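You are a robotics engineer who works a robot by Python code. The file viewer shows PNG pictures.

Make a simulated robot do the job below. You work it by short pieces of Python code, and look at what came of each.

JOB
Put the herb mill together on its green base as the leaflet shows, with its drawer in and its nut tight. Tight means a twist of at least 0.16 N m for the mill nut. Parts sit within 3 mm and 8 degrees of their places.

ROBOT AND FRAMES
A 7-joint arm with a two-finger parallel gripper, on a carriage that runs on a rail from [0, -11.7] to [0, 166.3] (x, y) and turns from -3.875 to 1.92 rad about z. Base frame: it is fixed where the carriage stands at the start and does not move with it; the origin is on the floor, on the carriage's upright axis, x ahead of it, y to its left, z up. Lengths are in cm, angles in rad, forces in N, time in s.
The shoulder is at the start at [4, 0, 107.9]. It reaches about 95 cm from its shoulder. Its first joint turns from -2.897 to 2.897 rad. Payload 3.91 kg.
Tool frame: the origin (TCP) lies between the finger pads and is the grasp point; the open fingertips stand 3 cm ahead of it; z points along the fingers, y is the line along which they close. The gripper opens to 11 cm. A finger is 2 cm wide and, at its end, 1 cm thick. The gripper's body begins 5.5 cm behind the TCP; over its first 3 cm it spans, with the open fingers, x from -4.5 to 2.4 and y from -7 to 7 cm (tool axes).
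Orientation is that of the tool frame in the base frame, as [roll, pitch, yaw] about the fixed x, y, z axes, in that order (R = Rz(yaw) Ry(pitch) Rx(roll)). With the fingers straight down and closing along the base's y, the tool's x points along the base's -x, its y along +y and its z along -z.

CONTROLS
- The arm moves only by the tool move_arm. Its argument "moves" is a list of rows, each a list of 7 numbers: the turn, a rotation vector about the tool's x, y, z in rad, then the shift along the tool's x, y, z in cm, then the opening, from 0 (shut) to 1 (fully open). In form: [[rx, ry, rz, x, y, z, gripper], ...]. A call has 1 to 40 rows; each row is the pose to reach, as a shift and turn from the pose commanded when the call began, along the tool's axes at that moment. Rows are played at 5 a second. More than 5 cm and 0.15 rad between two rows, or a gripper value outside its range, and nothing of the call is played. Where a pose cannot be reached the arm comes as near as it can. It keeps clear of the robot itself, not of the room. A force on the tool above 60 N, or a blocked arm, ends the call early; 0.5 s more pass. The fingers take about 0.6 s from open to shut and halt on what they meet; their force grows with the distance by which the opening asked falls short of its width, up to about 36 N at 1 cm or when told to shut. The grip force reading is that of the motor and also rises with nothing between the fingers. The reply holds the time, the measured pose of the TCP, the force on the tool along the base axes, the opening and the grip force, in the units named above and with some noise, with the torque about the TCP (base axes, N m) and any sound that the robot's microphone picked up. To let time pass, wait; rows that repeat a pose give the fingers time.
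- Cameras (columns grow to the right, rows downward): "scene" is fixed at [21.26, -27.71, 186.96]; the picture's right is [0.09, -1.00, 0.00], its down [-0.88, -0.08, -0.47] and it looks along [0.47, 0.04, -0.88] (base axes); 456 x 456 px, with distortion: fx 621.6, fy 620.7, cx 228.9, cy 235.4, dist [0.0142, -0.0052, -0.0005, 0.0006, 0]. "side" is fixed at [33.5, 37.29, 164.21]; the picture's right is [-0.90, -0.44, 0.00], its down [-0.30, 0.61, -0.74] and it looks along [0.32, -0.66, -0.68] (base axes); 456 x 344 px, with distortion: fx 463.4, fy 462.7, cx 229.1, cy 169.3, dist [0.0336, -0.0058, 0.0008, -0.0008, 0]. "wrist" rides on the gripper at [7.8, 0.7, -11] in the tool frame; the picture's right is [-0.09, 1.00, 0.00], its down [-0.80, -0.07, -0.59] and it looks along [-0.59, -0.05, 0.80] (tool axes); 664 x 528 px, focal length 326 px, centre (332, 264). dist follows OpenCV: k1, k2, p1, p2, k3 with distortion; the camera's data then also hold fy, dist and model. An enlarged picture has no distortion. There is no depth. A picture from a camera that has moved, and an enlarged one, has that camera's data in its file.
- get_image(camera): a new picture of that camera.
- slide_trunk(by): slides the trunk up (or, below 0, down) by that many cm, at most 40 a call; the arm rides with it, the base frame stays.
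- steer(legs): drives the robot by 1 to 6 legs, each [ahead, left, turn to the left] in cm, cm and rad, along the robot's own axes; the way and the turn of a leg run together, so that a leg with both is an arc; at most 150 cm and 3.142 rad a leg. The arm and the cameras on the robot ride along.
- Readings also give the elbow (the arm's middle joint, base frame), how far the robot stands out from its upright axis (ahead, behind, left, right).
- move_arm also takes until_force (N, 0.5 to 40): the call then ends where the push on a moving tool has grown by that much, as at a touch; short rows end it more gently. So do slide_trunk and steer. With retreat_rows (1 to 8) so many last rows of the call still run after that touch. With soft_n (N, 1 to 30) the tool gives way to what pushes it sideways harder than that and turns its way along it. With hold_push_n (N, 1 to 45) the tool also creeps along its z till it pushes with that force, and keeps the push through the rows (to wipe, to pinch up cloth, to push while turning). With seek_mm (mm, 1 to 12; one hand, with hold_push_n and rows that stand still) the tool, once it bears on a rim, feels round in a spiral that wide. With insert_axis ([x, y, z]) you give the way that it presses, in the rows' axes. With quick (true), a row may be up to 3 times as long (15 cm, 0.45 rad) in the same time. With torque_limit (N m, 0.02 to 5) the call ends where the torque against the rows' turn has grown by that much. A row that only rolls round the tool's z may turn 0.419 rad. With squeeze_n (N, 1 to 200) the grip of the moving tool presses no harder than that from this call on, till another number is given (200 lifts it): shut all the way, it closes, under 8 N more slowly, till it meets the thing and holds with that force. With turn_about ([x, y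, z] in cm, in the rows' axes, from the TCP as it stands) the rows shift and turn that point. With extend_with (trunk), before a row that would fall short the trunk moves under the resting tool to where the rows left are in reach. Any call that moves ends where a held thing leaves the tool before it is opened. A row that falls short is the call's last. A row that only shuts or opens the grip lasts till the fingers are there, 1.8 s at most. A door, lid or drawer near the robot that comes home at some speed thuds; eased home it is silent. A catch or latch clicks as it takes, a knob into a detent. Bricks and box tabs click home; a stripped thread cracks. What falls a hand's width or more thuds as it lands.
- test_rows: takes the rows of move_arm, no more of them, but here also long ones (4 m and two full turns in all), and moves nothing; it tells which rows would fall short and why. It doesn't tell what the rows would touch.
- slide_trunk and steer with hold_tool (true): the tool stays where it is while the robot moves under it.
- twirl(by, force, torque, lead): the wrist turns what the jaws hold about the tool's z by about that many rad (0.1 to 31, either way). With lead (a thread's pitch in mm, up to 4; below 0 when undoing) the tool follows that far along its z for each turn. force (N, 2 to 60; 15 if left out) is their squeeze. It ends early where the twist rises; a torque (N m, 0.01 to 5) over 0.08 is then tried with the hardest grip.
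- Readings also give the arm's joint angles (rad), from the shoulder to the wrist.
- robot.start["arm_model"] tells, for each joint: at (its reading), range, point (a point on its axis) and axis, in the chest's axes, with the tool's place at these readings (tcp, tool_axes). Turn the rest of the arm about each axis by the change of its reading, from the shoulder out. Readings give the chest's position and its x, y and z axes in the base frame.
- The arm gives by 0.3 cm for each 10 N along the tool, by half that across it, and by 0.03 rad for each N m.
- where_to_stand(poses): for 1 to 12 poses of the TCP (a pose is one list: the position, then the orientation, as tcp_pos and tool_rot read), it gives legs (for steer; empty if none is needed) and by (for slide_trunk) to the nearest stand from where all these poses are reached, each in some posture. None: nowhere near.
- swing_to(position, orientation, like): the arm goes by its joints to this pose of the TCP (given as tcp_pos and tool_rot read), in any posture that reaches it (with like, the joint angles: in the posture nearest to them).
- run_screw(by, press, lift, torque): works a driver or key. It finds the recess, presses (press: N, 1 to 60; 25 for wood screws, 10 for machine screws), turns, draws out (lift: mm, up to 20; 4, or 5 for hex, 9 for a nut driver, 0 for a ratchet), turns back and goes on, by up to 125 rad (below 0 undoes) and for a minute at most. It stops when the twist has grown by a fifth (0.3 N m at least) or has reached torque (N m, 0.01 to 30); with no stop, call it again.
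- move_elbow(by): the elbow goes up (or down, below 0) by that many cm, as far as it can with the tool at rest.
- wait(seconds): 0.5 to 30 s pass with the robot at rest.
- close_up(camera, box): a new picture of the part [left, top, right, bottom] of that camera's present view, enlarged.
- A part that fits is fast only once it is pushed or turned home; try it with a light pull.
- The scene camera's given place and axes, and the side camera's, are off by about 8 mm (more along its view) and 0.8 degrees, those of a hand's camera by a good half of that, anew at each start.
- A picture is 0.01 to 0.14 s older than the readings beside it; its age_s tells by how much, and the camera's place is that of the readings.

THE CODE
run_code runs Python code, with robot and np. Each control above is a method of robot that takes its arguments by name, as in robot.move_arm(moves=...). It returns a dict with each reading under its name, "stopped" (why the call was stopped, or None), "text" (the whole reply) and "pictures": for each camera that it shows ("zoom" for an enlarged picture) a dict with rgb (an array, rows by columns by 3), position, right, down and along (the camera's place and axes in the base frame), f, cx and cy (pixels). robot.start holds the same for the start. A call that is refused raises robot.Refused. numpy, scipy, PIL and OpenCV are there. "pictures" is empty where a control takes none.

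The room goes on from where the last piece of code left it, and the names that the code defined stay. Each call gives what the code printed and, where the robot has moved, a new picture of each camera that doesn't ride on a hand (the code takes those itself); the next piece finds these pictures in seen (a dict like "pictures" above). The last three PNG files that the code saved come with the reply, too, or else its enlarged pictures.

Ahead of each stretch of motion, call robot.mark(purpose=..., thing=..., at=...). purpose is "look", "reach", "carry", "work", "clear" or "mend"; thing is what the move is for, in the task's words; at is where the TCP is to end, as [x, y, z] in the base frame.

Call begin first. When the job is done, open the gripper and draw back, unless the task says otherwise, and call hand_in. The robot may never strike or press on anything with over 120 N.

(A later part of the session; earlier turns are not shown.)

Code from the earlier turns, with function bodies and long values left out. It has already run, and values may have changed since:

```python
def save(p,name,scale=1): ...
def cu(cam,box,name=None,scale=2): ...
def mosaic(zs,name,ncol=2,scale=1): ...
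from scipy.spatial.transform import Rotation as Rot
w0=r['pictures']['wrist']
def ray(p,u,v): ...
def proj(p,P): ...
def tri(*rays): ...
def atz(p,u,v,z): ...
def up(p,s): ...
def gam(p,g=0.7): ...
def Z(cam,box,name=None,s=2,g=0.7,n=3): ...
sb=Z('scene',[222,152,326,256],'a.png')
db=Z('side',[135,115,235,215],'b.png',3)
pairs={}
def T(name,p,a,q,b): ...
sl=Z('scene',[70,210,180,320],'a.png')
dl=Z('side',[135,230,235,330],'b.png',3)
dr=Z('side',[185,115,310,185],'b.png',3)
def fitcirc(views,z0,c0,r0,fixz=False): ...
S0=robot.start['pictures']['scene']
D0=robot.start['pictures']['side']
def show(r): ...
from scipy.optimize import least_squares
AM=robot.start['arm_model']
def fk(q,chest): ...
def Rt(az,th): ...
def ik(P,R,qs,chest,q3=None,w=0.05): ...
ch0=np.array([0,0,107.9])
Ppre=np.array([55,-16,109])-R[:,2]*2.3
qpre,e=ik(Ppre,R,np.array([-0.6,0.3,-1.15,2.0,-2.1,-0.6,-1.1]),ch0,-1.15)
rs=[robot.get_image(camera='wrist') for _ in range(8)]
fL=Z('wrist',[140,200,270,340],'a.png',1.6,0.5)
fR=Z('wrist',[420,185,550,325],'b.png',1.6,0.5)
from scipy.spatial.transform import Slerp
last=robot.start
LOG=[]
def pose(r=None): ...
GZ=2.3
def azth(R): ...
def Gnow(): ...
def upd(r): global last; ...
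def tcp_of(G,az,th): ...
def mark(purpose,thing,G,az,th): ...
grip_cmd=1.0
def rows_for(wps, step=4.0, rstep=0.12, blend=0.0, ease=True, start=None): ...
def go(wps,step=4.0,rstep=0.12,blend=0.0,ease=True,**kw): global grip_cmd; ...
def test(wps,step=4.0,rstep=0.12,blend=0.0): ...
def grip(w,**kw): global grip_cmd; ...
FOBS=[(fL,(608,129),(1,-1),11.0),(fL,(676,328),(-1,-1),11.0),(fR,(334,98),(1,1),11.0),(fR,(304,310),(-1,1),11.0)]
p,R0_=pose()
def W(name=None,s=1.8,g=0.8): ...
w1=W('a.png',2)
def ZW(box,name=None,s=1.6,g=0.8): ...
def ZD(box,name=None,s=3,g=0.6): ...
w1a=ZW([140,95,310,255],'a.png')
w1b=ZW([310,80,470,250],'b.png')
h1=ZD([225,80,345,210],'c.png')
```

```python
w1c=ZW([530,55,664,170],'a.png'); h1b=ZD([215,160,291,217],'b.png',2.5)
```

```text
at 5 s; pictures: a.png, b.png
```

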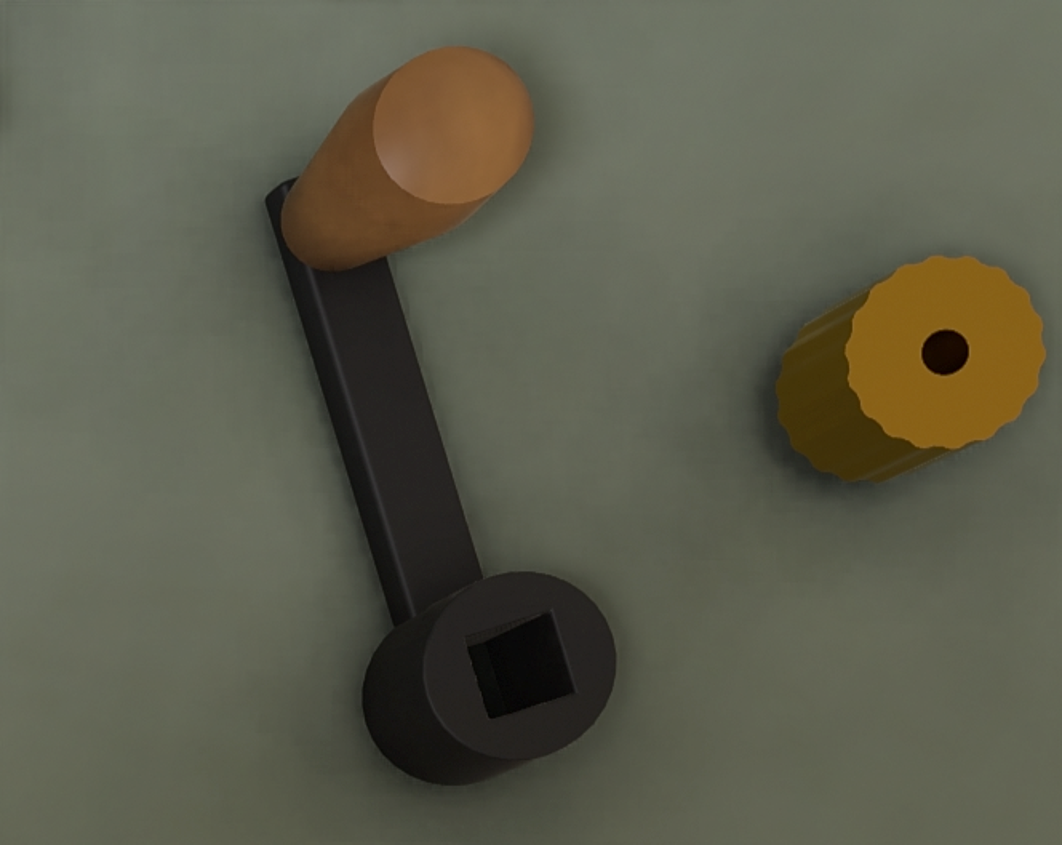

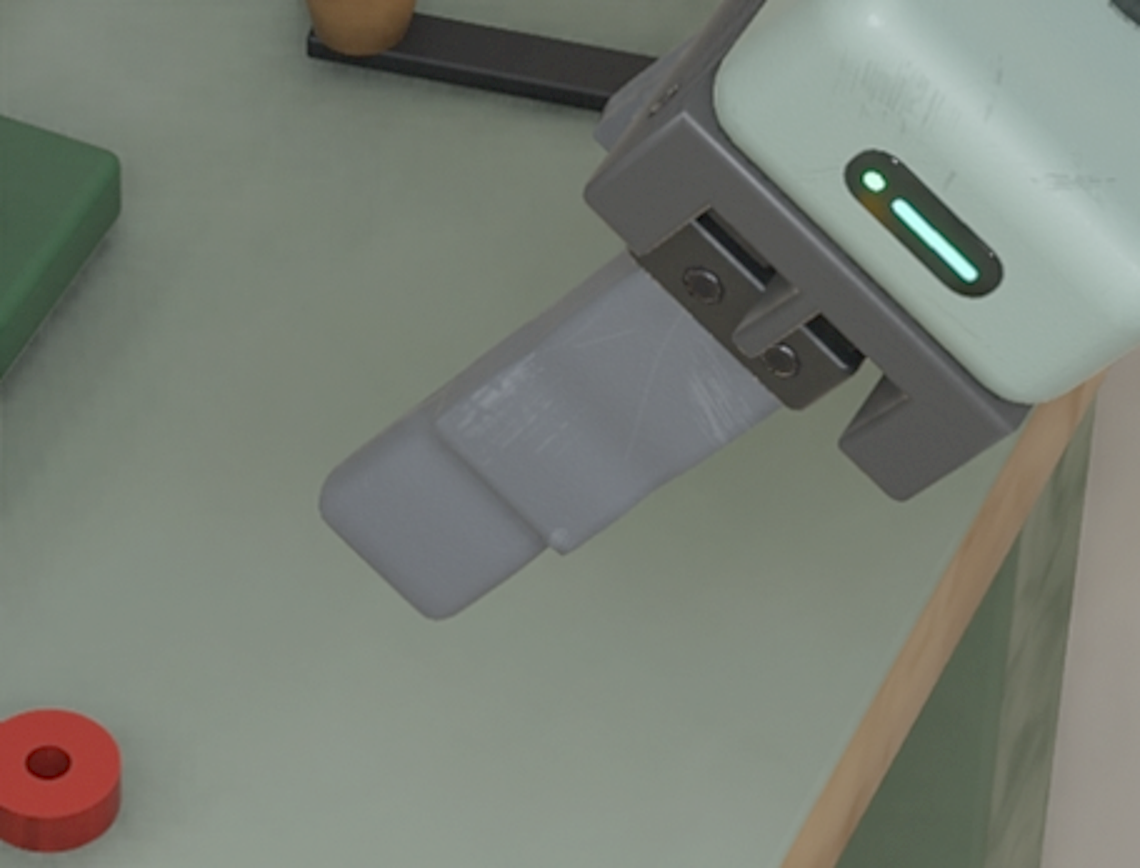

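```python
def CR(p): return np.stack([p['right'],p['down'],p['along']],1)
for w in (w0,w1):
    p,R=w['tp']; print(R.T@(w['position']-p),np.array2string(R.T@CR(w),precision=4))
def camof(p):
    if np.allclose(p['position'],S0['position']): return 0
    if np.allclose(p['position'],D0['position']): return 1
    return 2
OBS=[]
for n,(p,a,q,b) in pairs.items():
    s=4 if n in('rodtip','rodfoot','top_NL','plate_NL','dr_frontL','dr_frontR','dr_frontLbot','crank_knob') else (2 if n.startswith('dr_') else 1)
    OBS+= [(n,p,a,1.2*s),(n,q,b,1.5*s)]
def ob(p,d,s=1.2):
    for n,uv in d.items(): OBS.append((n,p,uv,s))
ob(w1a,dict(spacer_top=(437.5,252.5),cone_top=(161.5,506)))
ob(w1a,dict(dr_backL=(561,83),dr_backR=(834,62),dr_knob=(750,630)),2.5)
ob(w1b,dict(ring_FL=(206,143),ring_FR=(389,60),ring_NR=(467,243),ring_NL=(283,325),ring_NLb=(286,355),washer_top=(634,267)))
ob(w1c,dict(nut_top=(945,352),crank_FL=(465,636),crank_FR=(552,610),crank_NR=(577,692),crank_NL=(490,719)),2)
ob(w1a,dict(cone_FL=(118,494),cone_FR=(173,463),cone_NR=(205,519),cone_NL=(150,552),white_b=(343,147)),2)
ob(sl,dict(cone_FL=(57,434),cone_FR=(112,418),cone_NR=(127,467),cone_NL=(71,484),white_b=(281,217)),2)
ob(dl,dict(cone_FL=(523,613),cone_FR=(533,558),cone_NR=(605,562),cone_NL=(596,618),white_b=(162,634)),2)
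ob(fL,dict(tabcorner=(849,704)),2); ob(dr,dict(tabcorner=(1330,485)),3)
FOBS+=[(w1a,(766,645),(1,-1),5.96),(w1a,(806,824),(-1,-1),5.96),(w1b,(569,627),(1,1),5.96),(w1b,(562,803),(-1,1),5.96)]
LEVEL=[('ring_FL','ring_FR'),('ring_FL','ring_NR'),('ring_FL','ring_NL'),('sock_FL','sock_FR'),('sock_FL','sock_NR'),('sock_FL','sock_NL'),('ring_NLb','white_b'),('ring_NLb','tabcorner'),('crank_FL','crank_FR'),('crank_FL','crank_NR'),('crank_FL','crank_NL')]+[('cone_top','cone_'+k) for k in('FL','FR','NR','NL')]
CAL=np.zeros((3,6))
def cor(p,cal=None,extra=None):
    c=(CAL if cal is None else cal)[camof(p)].copy()
    if extra is not None: c=c+extra
    q=dict(p); M=CR(p); q['position']=np.array(p['position'])+M@c[3:]; M=M@Rot.from_rotvec(c[:3]).as_matrix()
    q['right'],q['down'],q['along']=M.T; return q
PTS={}
def BA(sp=0.03,sa=0.0008,verbose=True):
    global CAL,PTS,FP
    names=sorted({o[0] for o in OBS}); names=[n for n in names if sum(o[0]==n for o in OBS)>1]
    X0=np.array([tri(*[ray(cor(o[1]),*o[2]) for o in OBS if o[0]==n])[0] for n in names]); idx={n:i for i,n in enumerate(names)}
    pics={id(o[1]):o[1] for o in OBS}
    stops=sorted({tuple(p['position']) for p in pics.values() if camof(p)==2}); ns=len(stops)
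    grp={k:[o for o in OBS if id(o[1])==k and o[0] in idx] for k in pics}; grp={k:g for k,g in grp.items() if g}
    def res(x,lab=False):
        cal=x[:18].reshape(3,6); fp=x[18:21]; ex=x[21:21+6*ns].reshape(-1,6); X=x[21+6*ns:].reshape(-1,3); e=[];L=[]
        for k,g in grp.items():
            p=pics[k]; q=cor(p,cal,ex[stops.index(tuple(p['position']))] if tuple(p['position']) in stops else None)
            d=(proj(q,X[[idx[o[0]] for o in g]])-np.array([o[2] for o in g]))/np.array([o[3] for o in g])[:,None]
            e.append(d.ravel()); L+=[(o[0],camof(p),dd.round(1)) for o,dd in zip(g,d) if np.abs(dd).max()>2] if lab else []
        for z,uv,(sx,sy),w in FOBS:
            p,R=z['tp']; d=(proj(cor(z,cal),p+R@np.array([sx*(1+fp[0]),sy*(w/2+fp[1]),3+fp[2]]))-uv)/3; e.append(d)
            if lab and np.abs(d).max()>1.5: L.append(('finger',uv,d.round(1)))
        e.append(np.array([(X[idx[a],2]-X[idx[b],2])/0.02 for a,b in LEVEL]))
        e+=[cal[:2,:3].ravel()/0.012,cal[:2,3:].ravel()/0.8,cal[2,:3]/0.007,cal[2,3:]/0.4,fp/0.06,ex[:,:3].ravel()/sa,ex[:,3:].ravel()/sp]
        return L if lab else np.concatenate(e)
    s=least_squares(res,np.concatenate([CAL.ravel(),np.zeros(3+6*ns),X0.ravel()]),x_scale='jac',loss='soft_l1',f_scale=2.0,max_nfev=25)
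    CAL=s.x[:18].reshape(3,6); FP=s.x[18:21]; X=s.x[21+6*ns:].reshape(-1,3); PTS=dict(zip(names,X))
    sd=np.sqrt(np.diag(np.linalg.inv(s.jac.T@s.jac)))
    print('cost',round(s.cost,1),'n',len(s.fun)-len(s.x)); print(np.array2string(CAL,precision=4),FP,'sd wrist',np.array2string(sd[12:18],precision=4)); print(res(s.x,True))
    if verbose:
        for n,P,d in zip(names,X,sd[21+6*ns:].reshape(-1,3)):
            if verbose is True or any(n.startswith(v) for v in verbose): print(n,P.round(2),d.round(2))
BA()
```

```text
[  7.84    0.662 -10.97 ] [[-0.0874 -0.8006 -0.5927]
 [ 0.9962 -0.0694 -0.0531]
 [ 0.0014 -0.595   0.8036]]
[  7.922   0.586 -11.164] [[-0.0866 -0.8009 -0.5924]
 [ 0.9963 -0.0683 -0.0532]
 [ 0.0022 -0.5948  0.8038]]
cost 45.3 n 108
[[-0.0081  0.0002  0.0145 -0.4074  0.121   0.8087]
 [ 0.0014  0.0025  0.0004 -0.2515 -0.1874 -0.7055]
 [ 0.      0.0045  0.0077 -0.1369 -0.2918 -0.0952]] [-0.02   0.086 -0.006] sd wrist [0.0027 0.0021 0.0021 0.0408 0.0583 0.1422]
[('crank_FL', 1, array([-1.8, -2.6])), ('finger', (608, 129), array([-1.8,  0.4])), ('finger', (676, 328), array([-1.6,  0.9])), ('finger', (304, 310), array([-1.1,  1.8])), ('finger', (766, 645), array([ 2.7, -0.9])), ('finger', (806, 824), array([ 2.7, -1.8])), ('finger', (562, 803), array([ 1.5, -1.5]))]
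cone_FL [62.55  1.31 94.87] [0.12 0.14 0.22]
cone_FR [62.96  0.29 94.86] [0.12 0.14 0.22]
cone_NL [61.46  0.86 94.87] [0.11 0.14 0.22]
cone_NR [61.89 -0.18 94.86] [0.11 0.14 0.22]
cone_top [62.22  0.57 94.86] [0.11 0.14 0.22]
crank_FL [ 62.86 -43.49  87.43] [0.14 0.17 0.31]
crank_FR [ 63.09 -44.78  87.42] [0.15 0.17 0.31]
crank_NL [ 61.59 -43.69  87.44] [0.14 0.17 0.31]
crank_NR [ 61.83 -44.99  87.44] [0.14 0.17 0.31]
crank_knob [ 69.67 -42.97  89.04] [0.23 0.2  0.37]
dr_backL [70.82 -6.07 89.96] [0.18 0.11 0.25]
dr_backR [ 70.47 -11.57  89.84] [0.18 0.09 0.26]
dr_frontL [61.96 -4.94 90.04] [0.16 0.13 0.32]
dr_frontLbot [61.83 -4.97 85.89] [0.17 0.14 0.35]
dr_frontR [ 61.42 -11.41  89.94] [0.16 0.11 0.33]
dr_knob [59.69 -8.01 88.18] [0.11 0.1  0.28]
lid_top [ 79.79 -46.73  87.88] [0.26 0.2  0.3 ]
nut_top [ 65.93 -50.52  87.64] [0.17 0.21 0.31]
plate_NL [ 71.43 -23.36  87.57] [0.22 0.11 0.35]
ring_FL [ 70.33 -15.99  88.19] [0.17 0.07 0.26]
ring_FR [ 71.52 -20.25  88.19] [0.18 0.06 0.26]
ring_NL [ 66.08 -17.16  88.19] [0.14 0.06 0.26]
ring_NLb [ 66.08 -17.16  86.1 ] [0.15 0.06 0.26]
ring_NR [ 67.27 -21.44  88.19] [0.15 0.06 0.27]
rodfoot [ 78.27 -30.2   93.42] [0.26 0.14 0.32]
rodtip [ 78.23 -30.13 105.11] [0.24 0.14 0.26]
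sock_FL [ 80.49 -27.91  94.57] [0.23 0.1  0.23]
sock_FR [ 80.52 -32.46  94.57] [0.23 0.12 0.23]
sock_NL [ 75.94 -27.91  94.57] [0.2  0.09 0.23]
sock_NR [ 75.97 -32.43  94.57] [0.2  0.11 0.23]
spacer_top [69.09 -1.91 86.9 ] [0.17 0.14 0.26]
tabcorner [ 56.16 -56.42  86.1 ] [0.14 0.16 0.26]
top_NL [ 72.91 -24.82  93.21] [0.22 0.12 0.31]
washer_top [ 66.7  -25.32  86.81] [0.16 0.07 0.29]
white_b [72.04  0.13 86.11] [0.2  0.15 0.26]
at 5 s; pictures: none, as the robot has not moved
```

```python
def orth(M):
    U,_,V=np.linalg.svd(M); return U@V
Rs0=orth(np.array(AM['tool_axes']).T)
HE_R=orth(Rs0.T@CR(w0)); HE_t=Rs0.T@(w0['position']-(np.array(AM['tcp'])+[0,0,107.9]))
def tp_from(p):
    R=orth(CR(p))@HE_R.T; return np.array(p['position'])-R@HE_t,R
print(HE_t,np.array2string(HE_R,precision=4),tp_from(w1)[0],Ppre,azth(tp_from(w1)[1]),fk(np.array(last['joint angles']),ch0)[0])
pose_read=pose
def pose(r=None):
    return tp_from(robot.get_image(camera='wrist')['pictures']['wrist'])
for z in (fL,fR,w0,w1,w1a,w1b,w1c): z['tp']=tp_from(z)
h1['tp']=h1b['tp']=w1['tp']
BA()
```

```text
[  7.851   0.67  -10.969] [[-0.088  -0.8005 -0.5928]
 [ 0.9961 -0.0702 -0.053 ]
 [ 0.0008 -0.5951  0.8036]] [ 53.556 -15.74  110.97 ] [ 53.683 -15.931 110.884] (np.float64(-3.013458075377134), np.float64(35.092669364859304), np.float64(0.10569909318635287)) [ 53.634 -15.898 110.841]
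cost 30.4 n 108
[[-0.0083  0.0005  0.0134 -0.4918  0.1427  1.0254]
 [ 0.0022  0.0023 -0.0006 -0.2448 -0.0302 -0.5406]
 [ 0.0001  0.006   0.0071 -0.2021 -0.2806  0.0179]] [-0.031  0.042 -0.009] sd wrist [0.0027 0.0021 0.002  0.0379 0.0574 0.1106]
[('crank_FL', 1, array([-1.7, -2.6]))]
cone_FL [62.52  1.31 94.8 ] [0.12 0.14 0.21]
cone_FR [62.93  0.29 94.79] [0.12 0.14 0.21]
cone_NL [61.42  0.86 94.8 ] [0.11 0.14 0.21]
cone_NR [61.86 -0.17 94.79] [0.11 0.13 0.21]
cone_top [62.19  0.57 94.8 ] [0.11 0.14 0.2 ]
crank_FL [ 62.86 -43.42  87.42] [0.14 0.17 0.3 ]
crank_FR [ 63.09 -44.7   87.41] [0.14 0.17 0.3 ]
crank_NL [ 61.59 -43.62  87.43] [0.13 0.17 0.3 ]
crank_NR [ 61.83 -44.91  87.43] [0.14 0.17 0.3 ]
crank_knob [ 69.65 -42.89  89.03] [0.22 0.2  0.36]
dr_backL [70.77 -6.06 89.91] [0.18 0.11 0.24]
dr_backR [ 70.43 -11.55  89.79] [0.18 0.08 0.25]
dr_frontL [61.93 -4.94 89.99] [0.16 0.13 0.31]
dr_frontLbot [61.8  -4.97 85.85] [0.17 0.14 0.34]
dr_frontR [ 61.4  -11.39  89.89] [0.15 0.11 0.32]
dr_knob [59.67 -8.   88.13] [0.11 0.1  0.27]
lid_top [ 79.76 -46.63  87.88] [0.26 0.2  0.29]
nut_top [ 65.93 -50.43  87.64] [0.17 0.21 0.3 ]
plate_NL [ 71.4  -23.31  87.54] [0.22 0.11 0.34]
ring_FL [ 70.29 -15.96  88.15] [0.17 0.06 0.25]
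ring_FR [ 71.48 -20.21  88.15] [0.18 0.06 0.25]
ring_NL [ 66.05 -17.13  88.16] [0.14 0.06 0.25]
ring_NLb [ 66.05 -17.13  86.06] [0.14 0.06 0.25]
ring_NR [ 67.24 -21.4   88.16] [0.15 0.05 0.25]
rodfoot [ 78.23 -30.13  93.39] [0.26 0.14 0.31]
rodtip [ 78.19 -30.05 105.05] [0.24 0.14 0.25]
sock_FL [ 80.44 -27.84  94.53] [0.23 0.09 0.22]
sock_FR [ 80.48 -32.38  94.53] [0.23 0.11 0.22]
sock_NL [ 75.9  -27.84  94.53] [0.2  0.09 0.22]
sock_NR [ 75.93 -32.35  94.53] [0.2  0.11 0.22]
spacer_top [69.04 -1.91 86.85] [0.17 0.14 0.24]
tabcorner [ 56.19 -56.38  86.06] [0.13 0.16 0.25]
top_NL [ 72.88 -24.77  93.17] [0.22 0.11 0.3 ]
washer_top [ 66.67 -25.27  86.78] [0.15 0.06 0.28]
white_b [71.98  0.13 86.07] [0.2  0.15 0.25]
at 5 s; pictures: none, as the robot has not moved
```

```python
for z in (w1,w1a,w1b,w1c): print(z['position'],z['tp'][0],z['age_s'])
print(pose()[0],pose_read()[0]); print(last['text']); print(last['pictures'].keys())
print(LOG[0]['text'])
print(fk(np.array(LOG[0]['joint angles']),ch0)[0])
r=robot.get_image(camera='wrist'); print(r['taken'])
test([([57,-10,97],Rt(-4,35),5)])
```

```text
[ 53.64 -16.39 124.46] [ 53.556 -15.74  110.97 ] 0.053
[ 53.64 -16.39 124.46] [ 53.556 -15.74  110.97 ] 0.053
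[ 53.64 -16.39 124.46] [ 53.556 -15.74  110.97 ] 0.053
[ 53.64 -16.39 124.46] [ 53.556 -15.74  110.97 ] 0.053
[ 53.556 -15.74  110.97 ] [ 53.6  -15.83 110.77]
time: 5.3
tcp_pos: [53.6, -15.83, 110.77]
tool_rot: [3.139, -0.612, -0.053]
ft_force: [-0.3, 0.0, -0.3]
moment: [-0.02, 0.02, -0.01]
grip_width: 5.96
grip_force: 0.0
joint angles: [-0.588, 0.276, -1.108, 2.035, -2.201, -0.578, -1.087]
elbow: [16.02, 3.78, 144.08]
trunk travel left (down, up): [-52.4, 6.6]
robot x, y, heading: [0.04, 0.09, -0.0]
stands out: [56.3, 20.9, 187.3, 32.7]
chest position: [-0.06, 0.09, 107.9]
chest axes: [[1.0, 0.0, 0.0002], [0.0, 1.0, 0.0], [-0.0002, 0.0, 1.0]]
dict_keys([])
time: 1.3
tcp_pos: [28.05, -31.7, 118.87]
tool_rot: [-3.141, -0.002, 3.141]
ft_force: [0.0, 0.7, 0.1]
moment: [0.03, -0.01, -0.04]
grip_width: 5.96
grip_force: 0.1
joint angles: [1.0, 0.012, 0.077, 1.843, -0.003, 1.285, -0.922]
elbow: [6.59, -3.42, 146.1]
joints allow a turn about the tool's z of: [3.84, -2.094]
trunk travel left (down, up): [-52.4, 6.6]
robot x, y, heading: [0.04, 0.09, -0.0]
stands out: [33.5, 20.9, 187.3, 37.4]
chest position: [-0.04, 0.08, 107.88]
chest axes: [[1.0, 0.0, 0.0], [0.0, 1.0, 0.0001], [0.0, -0.0001, 1.0]]
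[ 28.014 -31.841 118.885]

every row is in reach
at 5 s; pictures: scene, side
```

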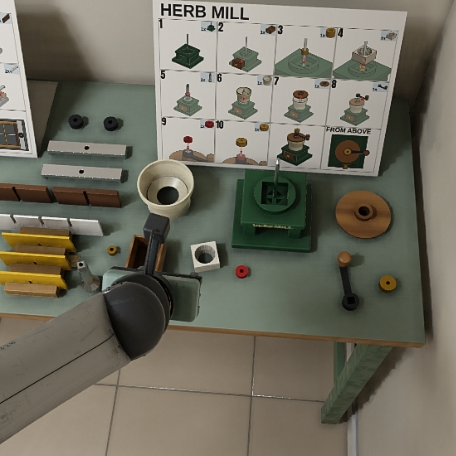

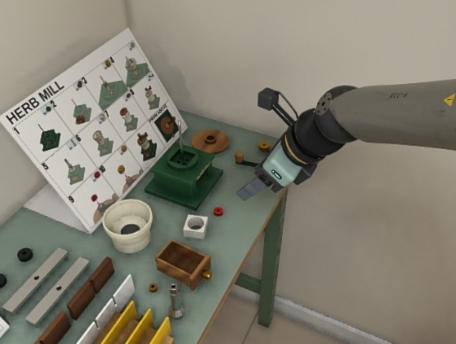

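```python
def upd(r):
    global last; last=r; LOG.append({k:v for k,v in r.items() if k!='pictures'})
    p,R=pose(); LOG[-1]['cam_tp']=(p,R)
    print('t',r['time'],'G',(p+R[:,2]*GZ).round(2),'az,th,roll',np.round(azth(R),2),'read-cam',(pose_read()[0]-p).round(2),'F',r['ft_force'],'M',r['moment'],'w',r['grip_width'],'gf',r['grip_force'],'stop',r['stopped'])
    print('   q',r['joint angles'],'chest',r['chest position'],{k:v for k,v in r.items() if k not in robot.start and not k.startswith('joints allow')})
    return r
mark('reach','drawer',[60.1,-8.03,88.1],-4.2,35)
go([([58.3,-7.9,92.5],Rt(-4.2,35),4.0)])
w2=W('a.png',2)
w2a=ZW([130,20,420,250],'b.png',2)
```

```text
t 6.9 G [58.16 -7.97 92.32] az,th,roll [-4.07 34.98 -0.04] read-cam [ 0.2  -0.09 -0.  ] F [0.0, 0.1, 0.0] M [-0.02, 0.03, -0.01] w 4.19 gf 0.1 stop None
   q [-0.44, 0.588, -0.73, 2.147, -1.269, -0.401, -1.775] chest [-0.05, 0.09, 107.93] {}
at 7 s; pictures: scene, side, a.png, b.png
```

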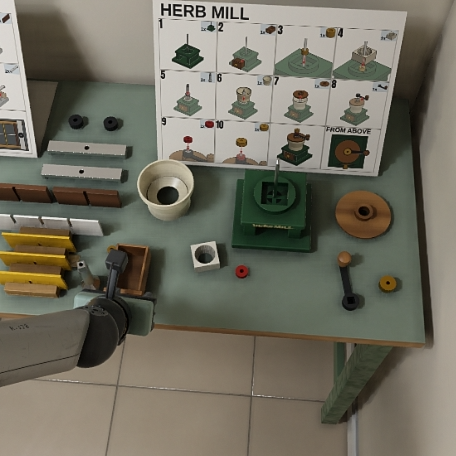

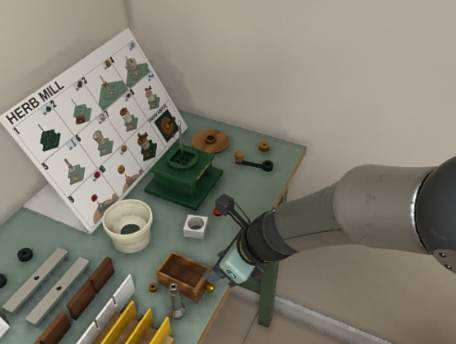

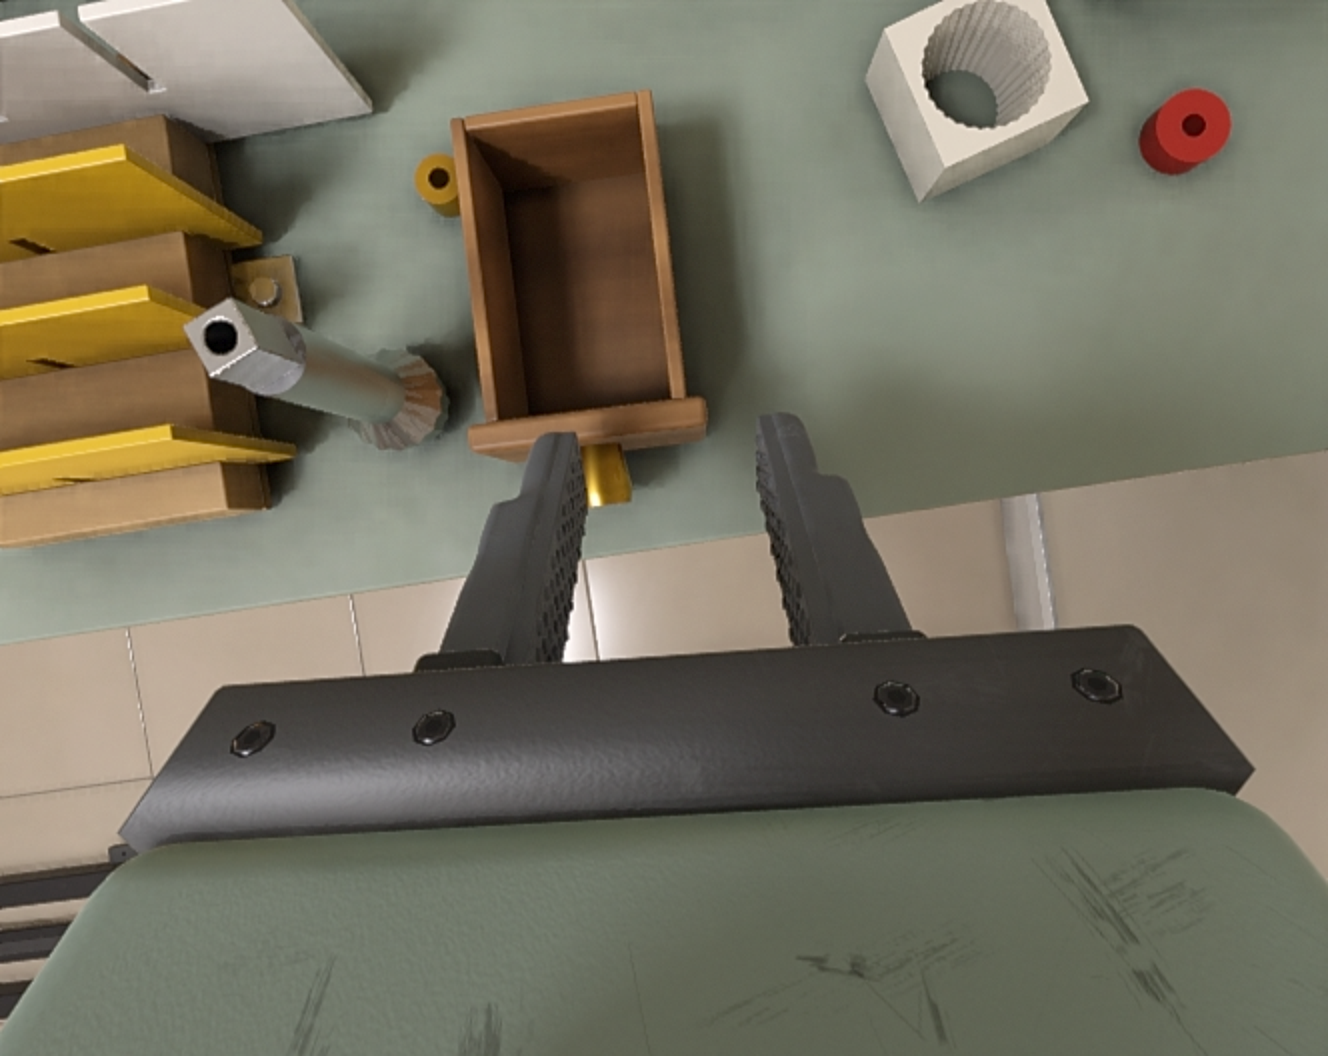

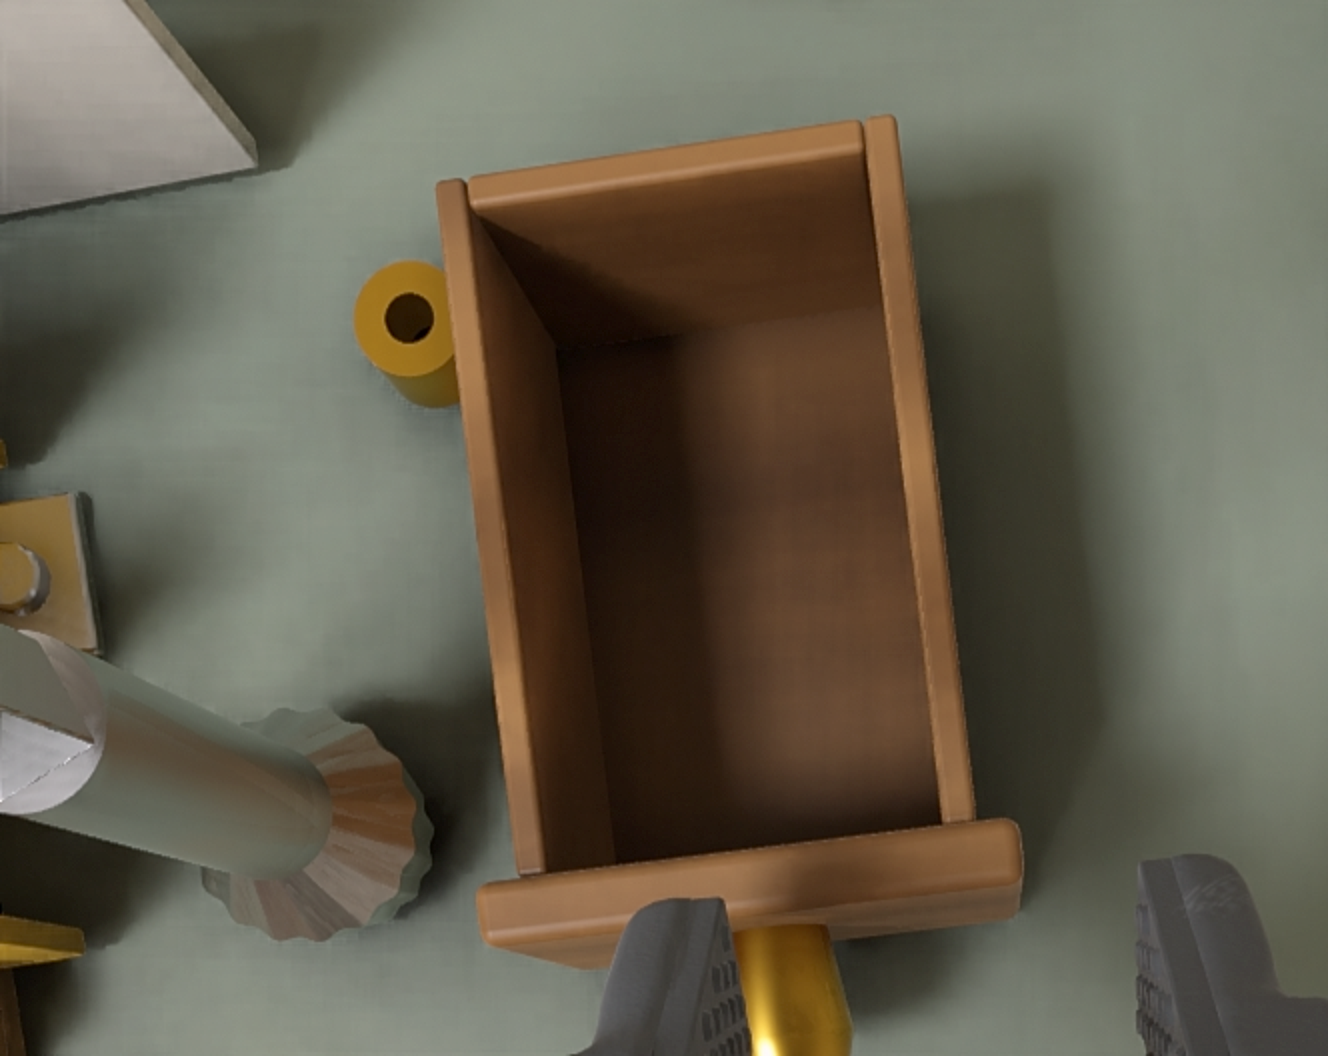

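```python
ob(w2,dict(cone_top=(221,337),cone_FL=(182,329),cone_FR=(229,297),cone_NR=(259,346),cone_NL=(212,379),ring_FL=(884,29),ring_NR=(1089,99),ring_NL=(947,168),ring_NLb=(920,202),washer_top=(1194,124.5)),0.9)
ob(w2a,dict(spacer_top=(409.5,318),white_b=(258,167)),1.5)
ob(w2a,dict(dr_backL=(436,182),dr_backR=(896,113)),3)
FOBS+=[(w2a,(723,897),(1,-1),4.19),(w2a,(1140,862),(1,1),4.19),(w2a,(1136,1028),(-1,1),4.19)]
BA(sp=0.08,sa=0.001)
for L in LOG: print(L['tcp_pos'],fk(np.array(L['joint angles']),np.array(L['chest position']))[0],L.get('cam_tp',[None])[0])
print(tcp_of([58.3,-7.9,92.5],-4.2,35))
```

```text
cost 524.4 n 142
[[-0.0087 -0.0012  0.0127 -0.3289  0.1203  0.9303]
 [ 0.002   0.0025 -0.0018 -0.29    0.0037 -0.7193]
 [ 0.001   0.0059  0.0063 -0.1986 -0.2746  0.0232]] [-0.026  0.041 -0.007] sd wrist [0.0022 0.0019 0.0019 0.0339 0.0537 0.0955]
[('dr_backR', 0, array([-0.3,  3.1])), ('dr_backL', 1, array([-0.4,  2.3])), ('dr_backR', 1, array([-2.9,  7.5])), ('ring_NLb', 1, array([ 1.2, -2.5])), ('crank_FL', 1, array([-1.9, -2.6])), ('dr_backR', 2, array([-1.1,  2.8])), ('dr_backL', 2, array([ 61.1, -64. ])), ('dr_backR', 2, array([ 58.5, -51. ])), ('finger', (304, 310), array([-0.2,  1.8])), ('finger', (1136, 1028), array([ 1. , -2.1]))]
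cone_FL [62.5   1.39 94.71] [0.09 0.09 0.14]
cone_FR [62.96  0.34 94.69] [0.09 0.09 0.14]
cone_NL [61.4   0.94 94.71] [0.08 0.09 0.14]
cone_NR [61.88 -0.12 94.69] [0.08 0.09 0.14]
cone_top [62.19  0.63 94.7 ] [0.08 0.09 0.14]
crank_FL [ 62.87 -43.43  87.36] [0.11 0.14 0.2 ]
crank_FR [ 63.11 -44.71  87.35] [0.11 0.14 0.2 ]
crank_NL [ 61.6  -43.63  87.36] [0.11 0.14 0.2 ]
crank_NR [ 61.85 -44.92  87.36] [0.11 0.14 0.2 ]
crank_knob [ 69.68 -42.89  88.96] [0.19 0.18 0.3 ]
dr_backL [70.77 -5.91 89.7 ] [0.13 0.09 0.19]
dr_backR [ 70.63 -11.37  89.02] [0.19 0.09 0.38]
dr_frontL [61.93 -4.88 89.89] [0.13 0.11 0.25]
dr_frontLbot [61.79 -4.91 85.75] [0.14 0.11 0.27]
dr_frontR [ 61.4  -11.35  89.8 ] [0.13 0.1  0.26]
dr_knob [59.66 -7.96 88.03] [0.09 0.08 0.19]
lid_top [ 79.8  -46.62  87.81] [0.18 0.16 0.21]
nut_top [ 65.95 -50.44  87.58] [0.13 0.17 0.2 ]
plate_NL [ 71.42 -23.28  87.45] [0.18 0.12 0.28]
ring_FL [ 70.3  -15.92  88.08] [0.11 0.07 0.16]
ring_FR [ 71.49 -20.18  88.08] [0.12 0.07 0.16]
ring_NL [ 66.05 -17.11  88.09] [0.1  0.06 0.16]
ring_NLb [ 66.05 -17.1   86.  ] [0.1  0.06 0.16]
ring_NR [ 67.26 -21.37  88.08] [0.1  0.07 0.16]
rodfoot [ 78.28 -30.11  93.3 ] [0.21 0.14 0.27]
rodtip [ 78.25 -30.04 104.97] [0.19 0.14 0.23]
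sock_FL [ 80.49 -27.81  94.45] [0.15 0.1  0.15]
sock_FR [ 80.53 -32.36  94.45] [0.15 0.11 0.16]
sock_NL [ 75.95 -27.82  94.45] [0.13 0.09 0.15]
sock_NR [ 75.98 -32.34  94.45] [0.14 0.11 0.16]
spacer_top [69.06 -1.85 86.74] [0.11 0.09 0.16]
tabcorner [ 56.2  -56.41  86.  ] [0.13 0.14 0.16]
top_NL [ 72.91 -24.74  93.08] [0.18 0.12 0.26]
washer_top [ 66.68 -25.25  86.71] [0.1  0.08 0.18]
white_b [71.99  0.22 86.01] [0.13 0.1  0.16]
[28.05, -31.7, 118.87] [ 27.974 -31.761 118.865] None
[53.6, -15.83, 110.77] [ 53.574 -15.808 110.841] None
[57.04, -7.96, 94.2] [56.934 -7.852 94.178] [56.843 -7.873 94.202]
[56.984 -7.803 94.384]
at 7 s; pictures: none, as the robot has not moved
```

```python
OBS=[o for o in OBS if not (o[1] is w2a and o[0].startswith('dr_'))]
BA(sp=0.08,sa=0.001,verbose=('dr_','ring_NLb','rod','sock'))
print(last['text'])
h2=ZD([140,235,240,320],'a.png',3,0.7); w2b=ZW([220,165,400,275],'b.png',1.6)
```

```text
cost 41.5 n 138
[[-0.0089 -0.0012  0.0128 -0.3274  0.1031  1.017 ]
 [ 0.0017  0.0022 -0.0017 -0.2363 -0.057  -0.5992]
 [ 0.0005  0.007   0.0065 -0.2166 -0.2811  0.022 ]] [-0.026  0.041 -0.008] sd wrist [0.0022 0.0019 0.0019 0.0339 0.0537 0.0956]
[('crank_FL', 1, array([-1.8, -2.7])), ('finger', (304, 310), array([-0.3,  1.8])), ('finger', (1136, 1028), array([ 1. , -2.1]))]
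dr_backL [70.76 -6.03 89.86] [0.12 0.08 0.17]
dr_backR [ 70.42 -11.52  89.75] [0.12 0.07 0.18]
dr_frontL [61.9  -4.92 89.95] [0.13 0.11 0.25]
dr_frontLbot [61.77 -4.95 85.81] [0.14 0.11 0.27]
dr_frontR [ 61.38 -11.38  89.86] [0.13 0.1  0.26]
dr_knob [59.64 -7.99 88.1 ] [0.09 0.08 0.19]
ring_NLb [ 66.03 -17.1   86.03] [0.1  0.06 0.16]
rodfoot [ 78.24 -30.11  93.34] [0.2  0.14 0.27]
rodtip [ 78.21 -30.04 105.  ] [0.19 0.14 0.23]
sock_FL [ 80.44 -27.82  94.49] [0.15 0.1  0.15]
sock_FR [ 80.48 -32.36  94.49] [0.15 0.11 0.15]
sock_NL [ 75.91 -27.83  94.49] [0.13 0.09 0.15]
sock_NR [ 75.94 -32.34  94.49] [0.13 0.11 0.15]
time: 6.9
tcp_pos: [57.04, -7.96, 94.2]
tool_rot: [-3.141, -0.613, -0.07]
ft_force: [0.0, 0.1, 0.0]
moment: [-0.02, 0.03, -0.01]
grip_width: 4.19
grip_force: 0.1
joint angles: [-0.44, 0.588, -0.73, 2.147, -1.269, -0.401, -1.775]
elbow: [26.43, 7.61, 137.81]
joints allow a turn about the tool's z of: [6.283, -2.094]
trunk travel left (down, up): [-52.4, 6.6]
robot x, y, heading: [0.04, 0.09, -0.0]
stands out: [59.7, 20.9, 187.3, 32.7]
chest position: [-0.05, 0.09, 107.93]
chest axes: [[1.0, 0.0, 0.0001], [0.0, 1.0, 0.0], [-0.0001, 0.0, 1.0]]
at 7 s; pictures: a.png, b.png
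```

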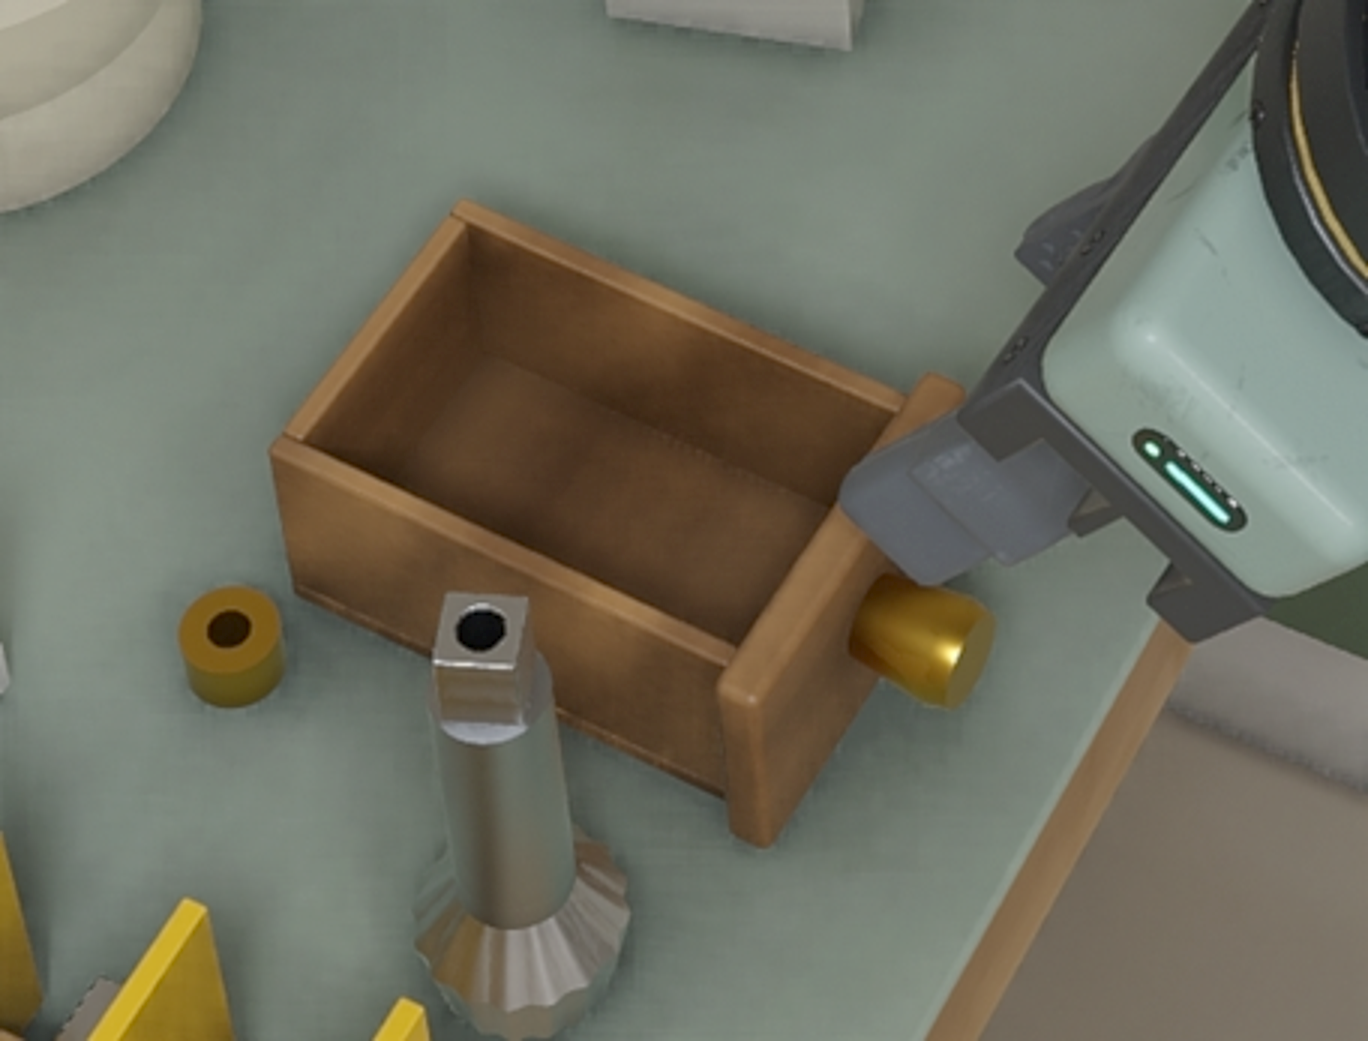

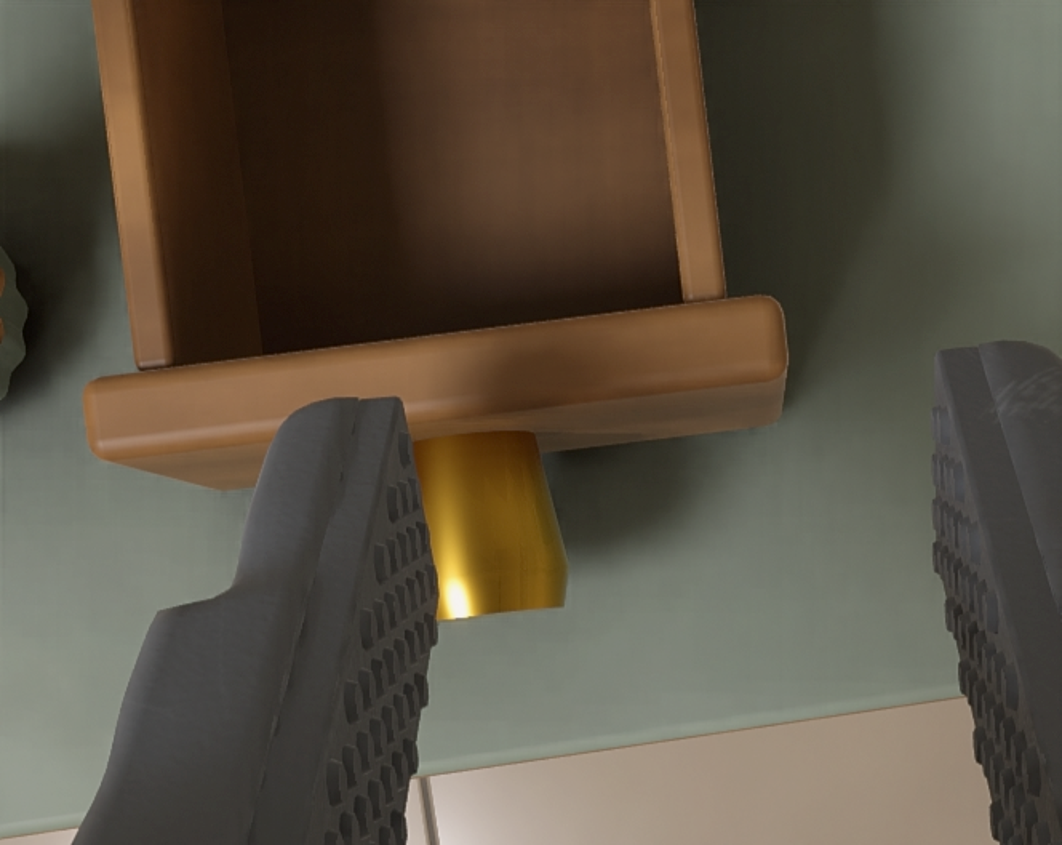

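```python
def T2(*a):
    P,e=tri(*[ray(cor(a[i]),*a[i+1]) for i in range(0,len(a),2)]); return P.round(3),np.round(e,2)
def AZ(p,uv,z): return atz(cor(p),uv[0],uv[1],z)
print('bL',T2(w2a,(436,182),h2,(272,446)));print('bR',T2(w2a,(896,113),h2,(463,199)))
zt=89.8
for n,uv in dict(bL=(436,182),bR=(896,113),fL=(516,874),fR=(977,820)).items(): print(n,AZ(w2a,uv,zt))
for n,uv in dict(pbL=(82,380),pbR=(783,293),pfL=(90,458),pfR=(789,380)).items(): print(n,AZ(w2b,uv,90.0))
print('bottom front edge',AZ(w2b,(225,491),85.85),AZ(w2b,(780,423),85.85))
for uv in ((536,436),(568,568),(565,606)): print('knob edge',AZ(w2b,uv,88.05))
print('knob end',AZ(h2,(971,663),88.1))
# base opening
for n,uv in dict(Lin=(294,733),Rin=(577,751),Lout=(189,727),Rout=(684,758)).items(): print(n,AZ(sb,uv,87.45))
print('plate',[AZ(sb,uv,85.95) for uv in ((84,838),(771,886))])
print(T2(sb,(192,729),db,(758,864)),T2(sb,(681,757),db,(958,600)),T2(sb,(580,751),db,(925,642)),T2(sb,(168,641),db,(755,741)),T2(sb,(88,838),db,(797,998)))
```

```text
bL (array([68.79 , -3.412, 89.882]), array([0.02, 0.02]))
bR (array([68.673, -8.94 , 89.755]), array([0., 0.]))
bL [68.821 -3.388 89.8  ]
bR [68.648 -8.939 89.8  ]
fL [60.527 -3.055 89.8  ]
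fR [60.299 -8.657 89.8  ]
pbL [60.44  -2.614 90.   ]
pbR [60.219 -9.157 90.   ]
pfL [59.714 -2.575 90.   ]
pfR [59.428 -9.095 90.   ]
bottom front edge [59.682 -2.703 85.85 ] [59.476 -9.09  85.85 ]
knob edge [59.503 -6.54  88.05 ]
knob edge [58.121 -6.662 88.05 ]
knob edge [57.742 -6.573 88.05 ]
knob end [57.733 -5.744 88.1  ]
Lin [ 73.423 -27.274  87.45 ]
Rin [ 73.448 -33.052  87.45 ]
Lout [ 73.398 -25.125  87.45 ]
Rout [ 73.453 -35.23   87.45 ]
plate [array([ 71.452, -23.118,  85.95 ]), array([ 71.429, -37.2  ,  85.95 ])]
(array([ 73.251, -25.196,  87.759]), array([0.05, 0.05])) (array([ 73.529, -35.178,  87.322]), array([0.01, 0.01])) (array([ 73.272, -33.091,  87.823]), array([0.01, 0.01])) (array([ 72.794, -24.691,  92.237]), array([0.03, 0.03])) (array([ 71.286, -23.215,  86.315]), array([0.01, 0.01]))
at 7 s; pictures: none, as the robot has not moved
```

```python
def pose_cam(): return tp_from(robot.get_image(camera='wrist')['pictures']['wrist'])
mark('reach','drawer',[58.1,-5.78,88.05],-2,35)
go([([57.5,-5.9,90.2],Rt(-2,35),4.0),([58.08,-5.78,88.05],Rt(-2,35),3.4)],step=2.0,blend=0.5)
print(fk(np.array(last['joint angles']),np.array(last['chest position']))[0]-pose()[0])
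w3b=ZW([240,150,430,290],'b.png',1.6)
```

```text
t 8.1 G [58.07 -5.85 87.97] az,th,roll [-2.21 35.06 -0.02] read-cam [ 0.28 -0.03  0.04] F [0.6, 0.0, 0.4] M [0.0, 0.0, 0.0] w 3.45 gf 0.1 stop None
   q [-0.487, 0.71, -0.737, 2.161, -1.04, -0.48, -1.941] chest [-0.05, 0.09, 107.93] {}
[0.105 0.005 0.001]
at 8 s; pictures: scene, side, b.png
```

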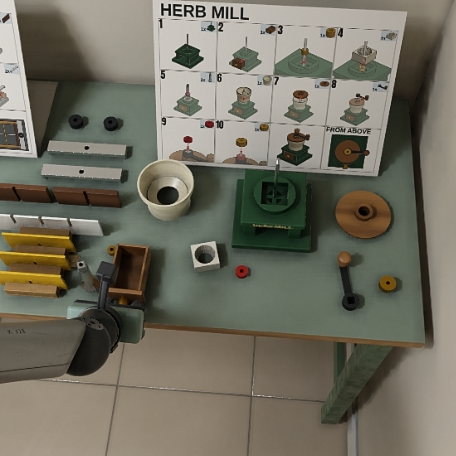

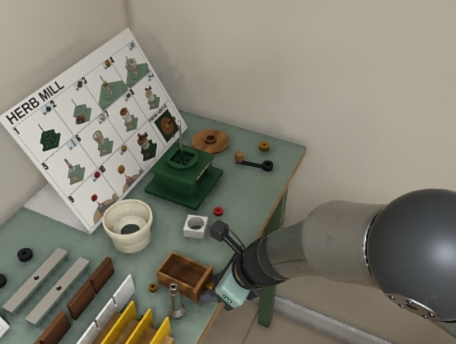

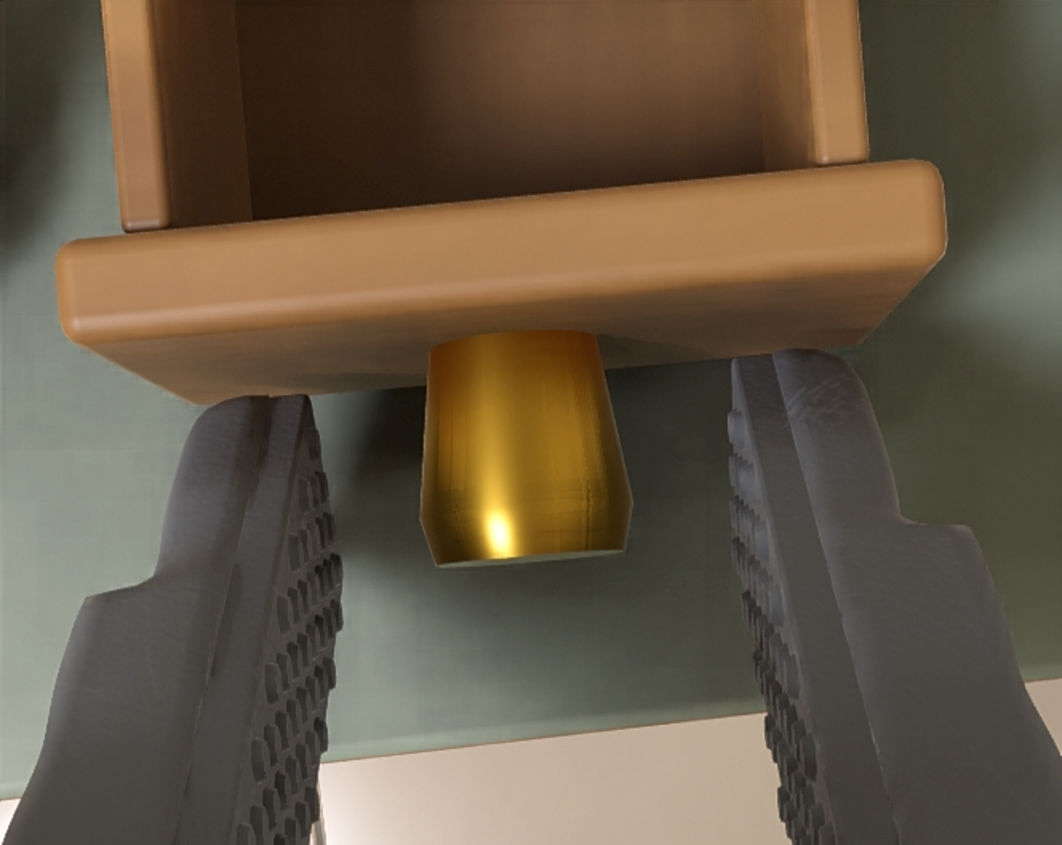

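```python
grip(0)
w3=ZW([200,0,450,260],'a.png',1.6)
mark('carry','drawer',[58.1,-6.8,91.6],0,35)
go([([58.1,-6.8,91.6],Rt(-2,35),None)],step=1.8)
w4=ZW([200,0,450,260],'b.png',1.6); h4=ZD([140,225,240,310],'c.png',2.5,0.7)
```

```text
t 8.7 G [58.07 -5.85 87.97] az,th,roll [-2.21 35.05 -0.04] read-cam [ 0.27 -0.03  0.04] F [-0.1, -0.2, -0.2] M [0.0, 0.0, -0.01] w 1.61 gf 36.1 stop None
   q [-0.487, 0.709, -0.737, 2.161, -1.042, -0.48, -1.941] chest [-0.04, 0.09, 107.93] {'mean force': [0.11, 0.14, 0.21]}
t 10.0 G [58.29 -6.71 91.92] az,th,roll [-1.76 34.89  0.05] read-cam [ 0.23 -0.08 -0.09] F [-0.6, -0.1, -0.7] M [0.04, -0.02, -0.03] w 1.6 gf 36.5 stop None
   q [-0.443, 0.597, -0.712, 2.145, -1.246, -0.412, -1.815] chest [-0.04, 0.09, 107.93] {}
at 10 s; pictures: scene, side, a.png, b.png, c.png
```

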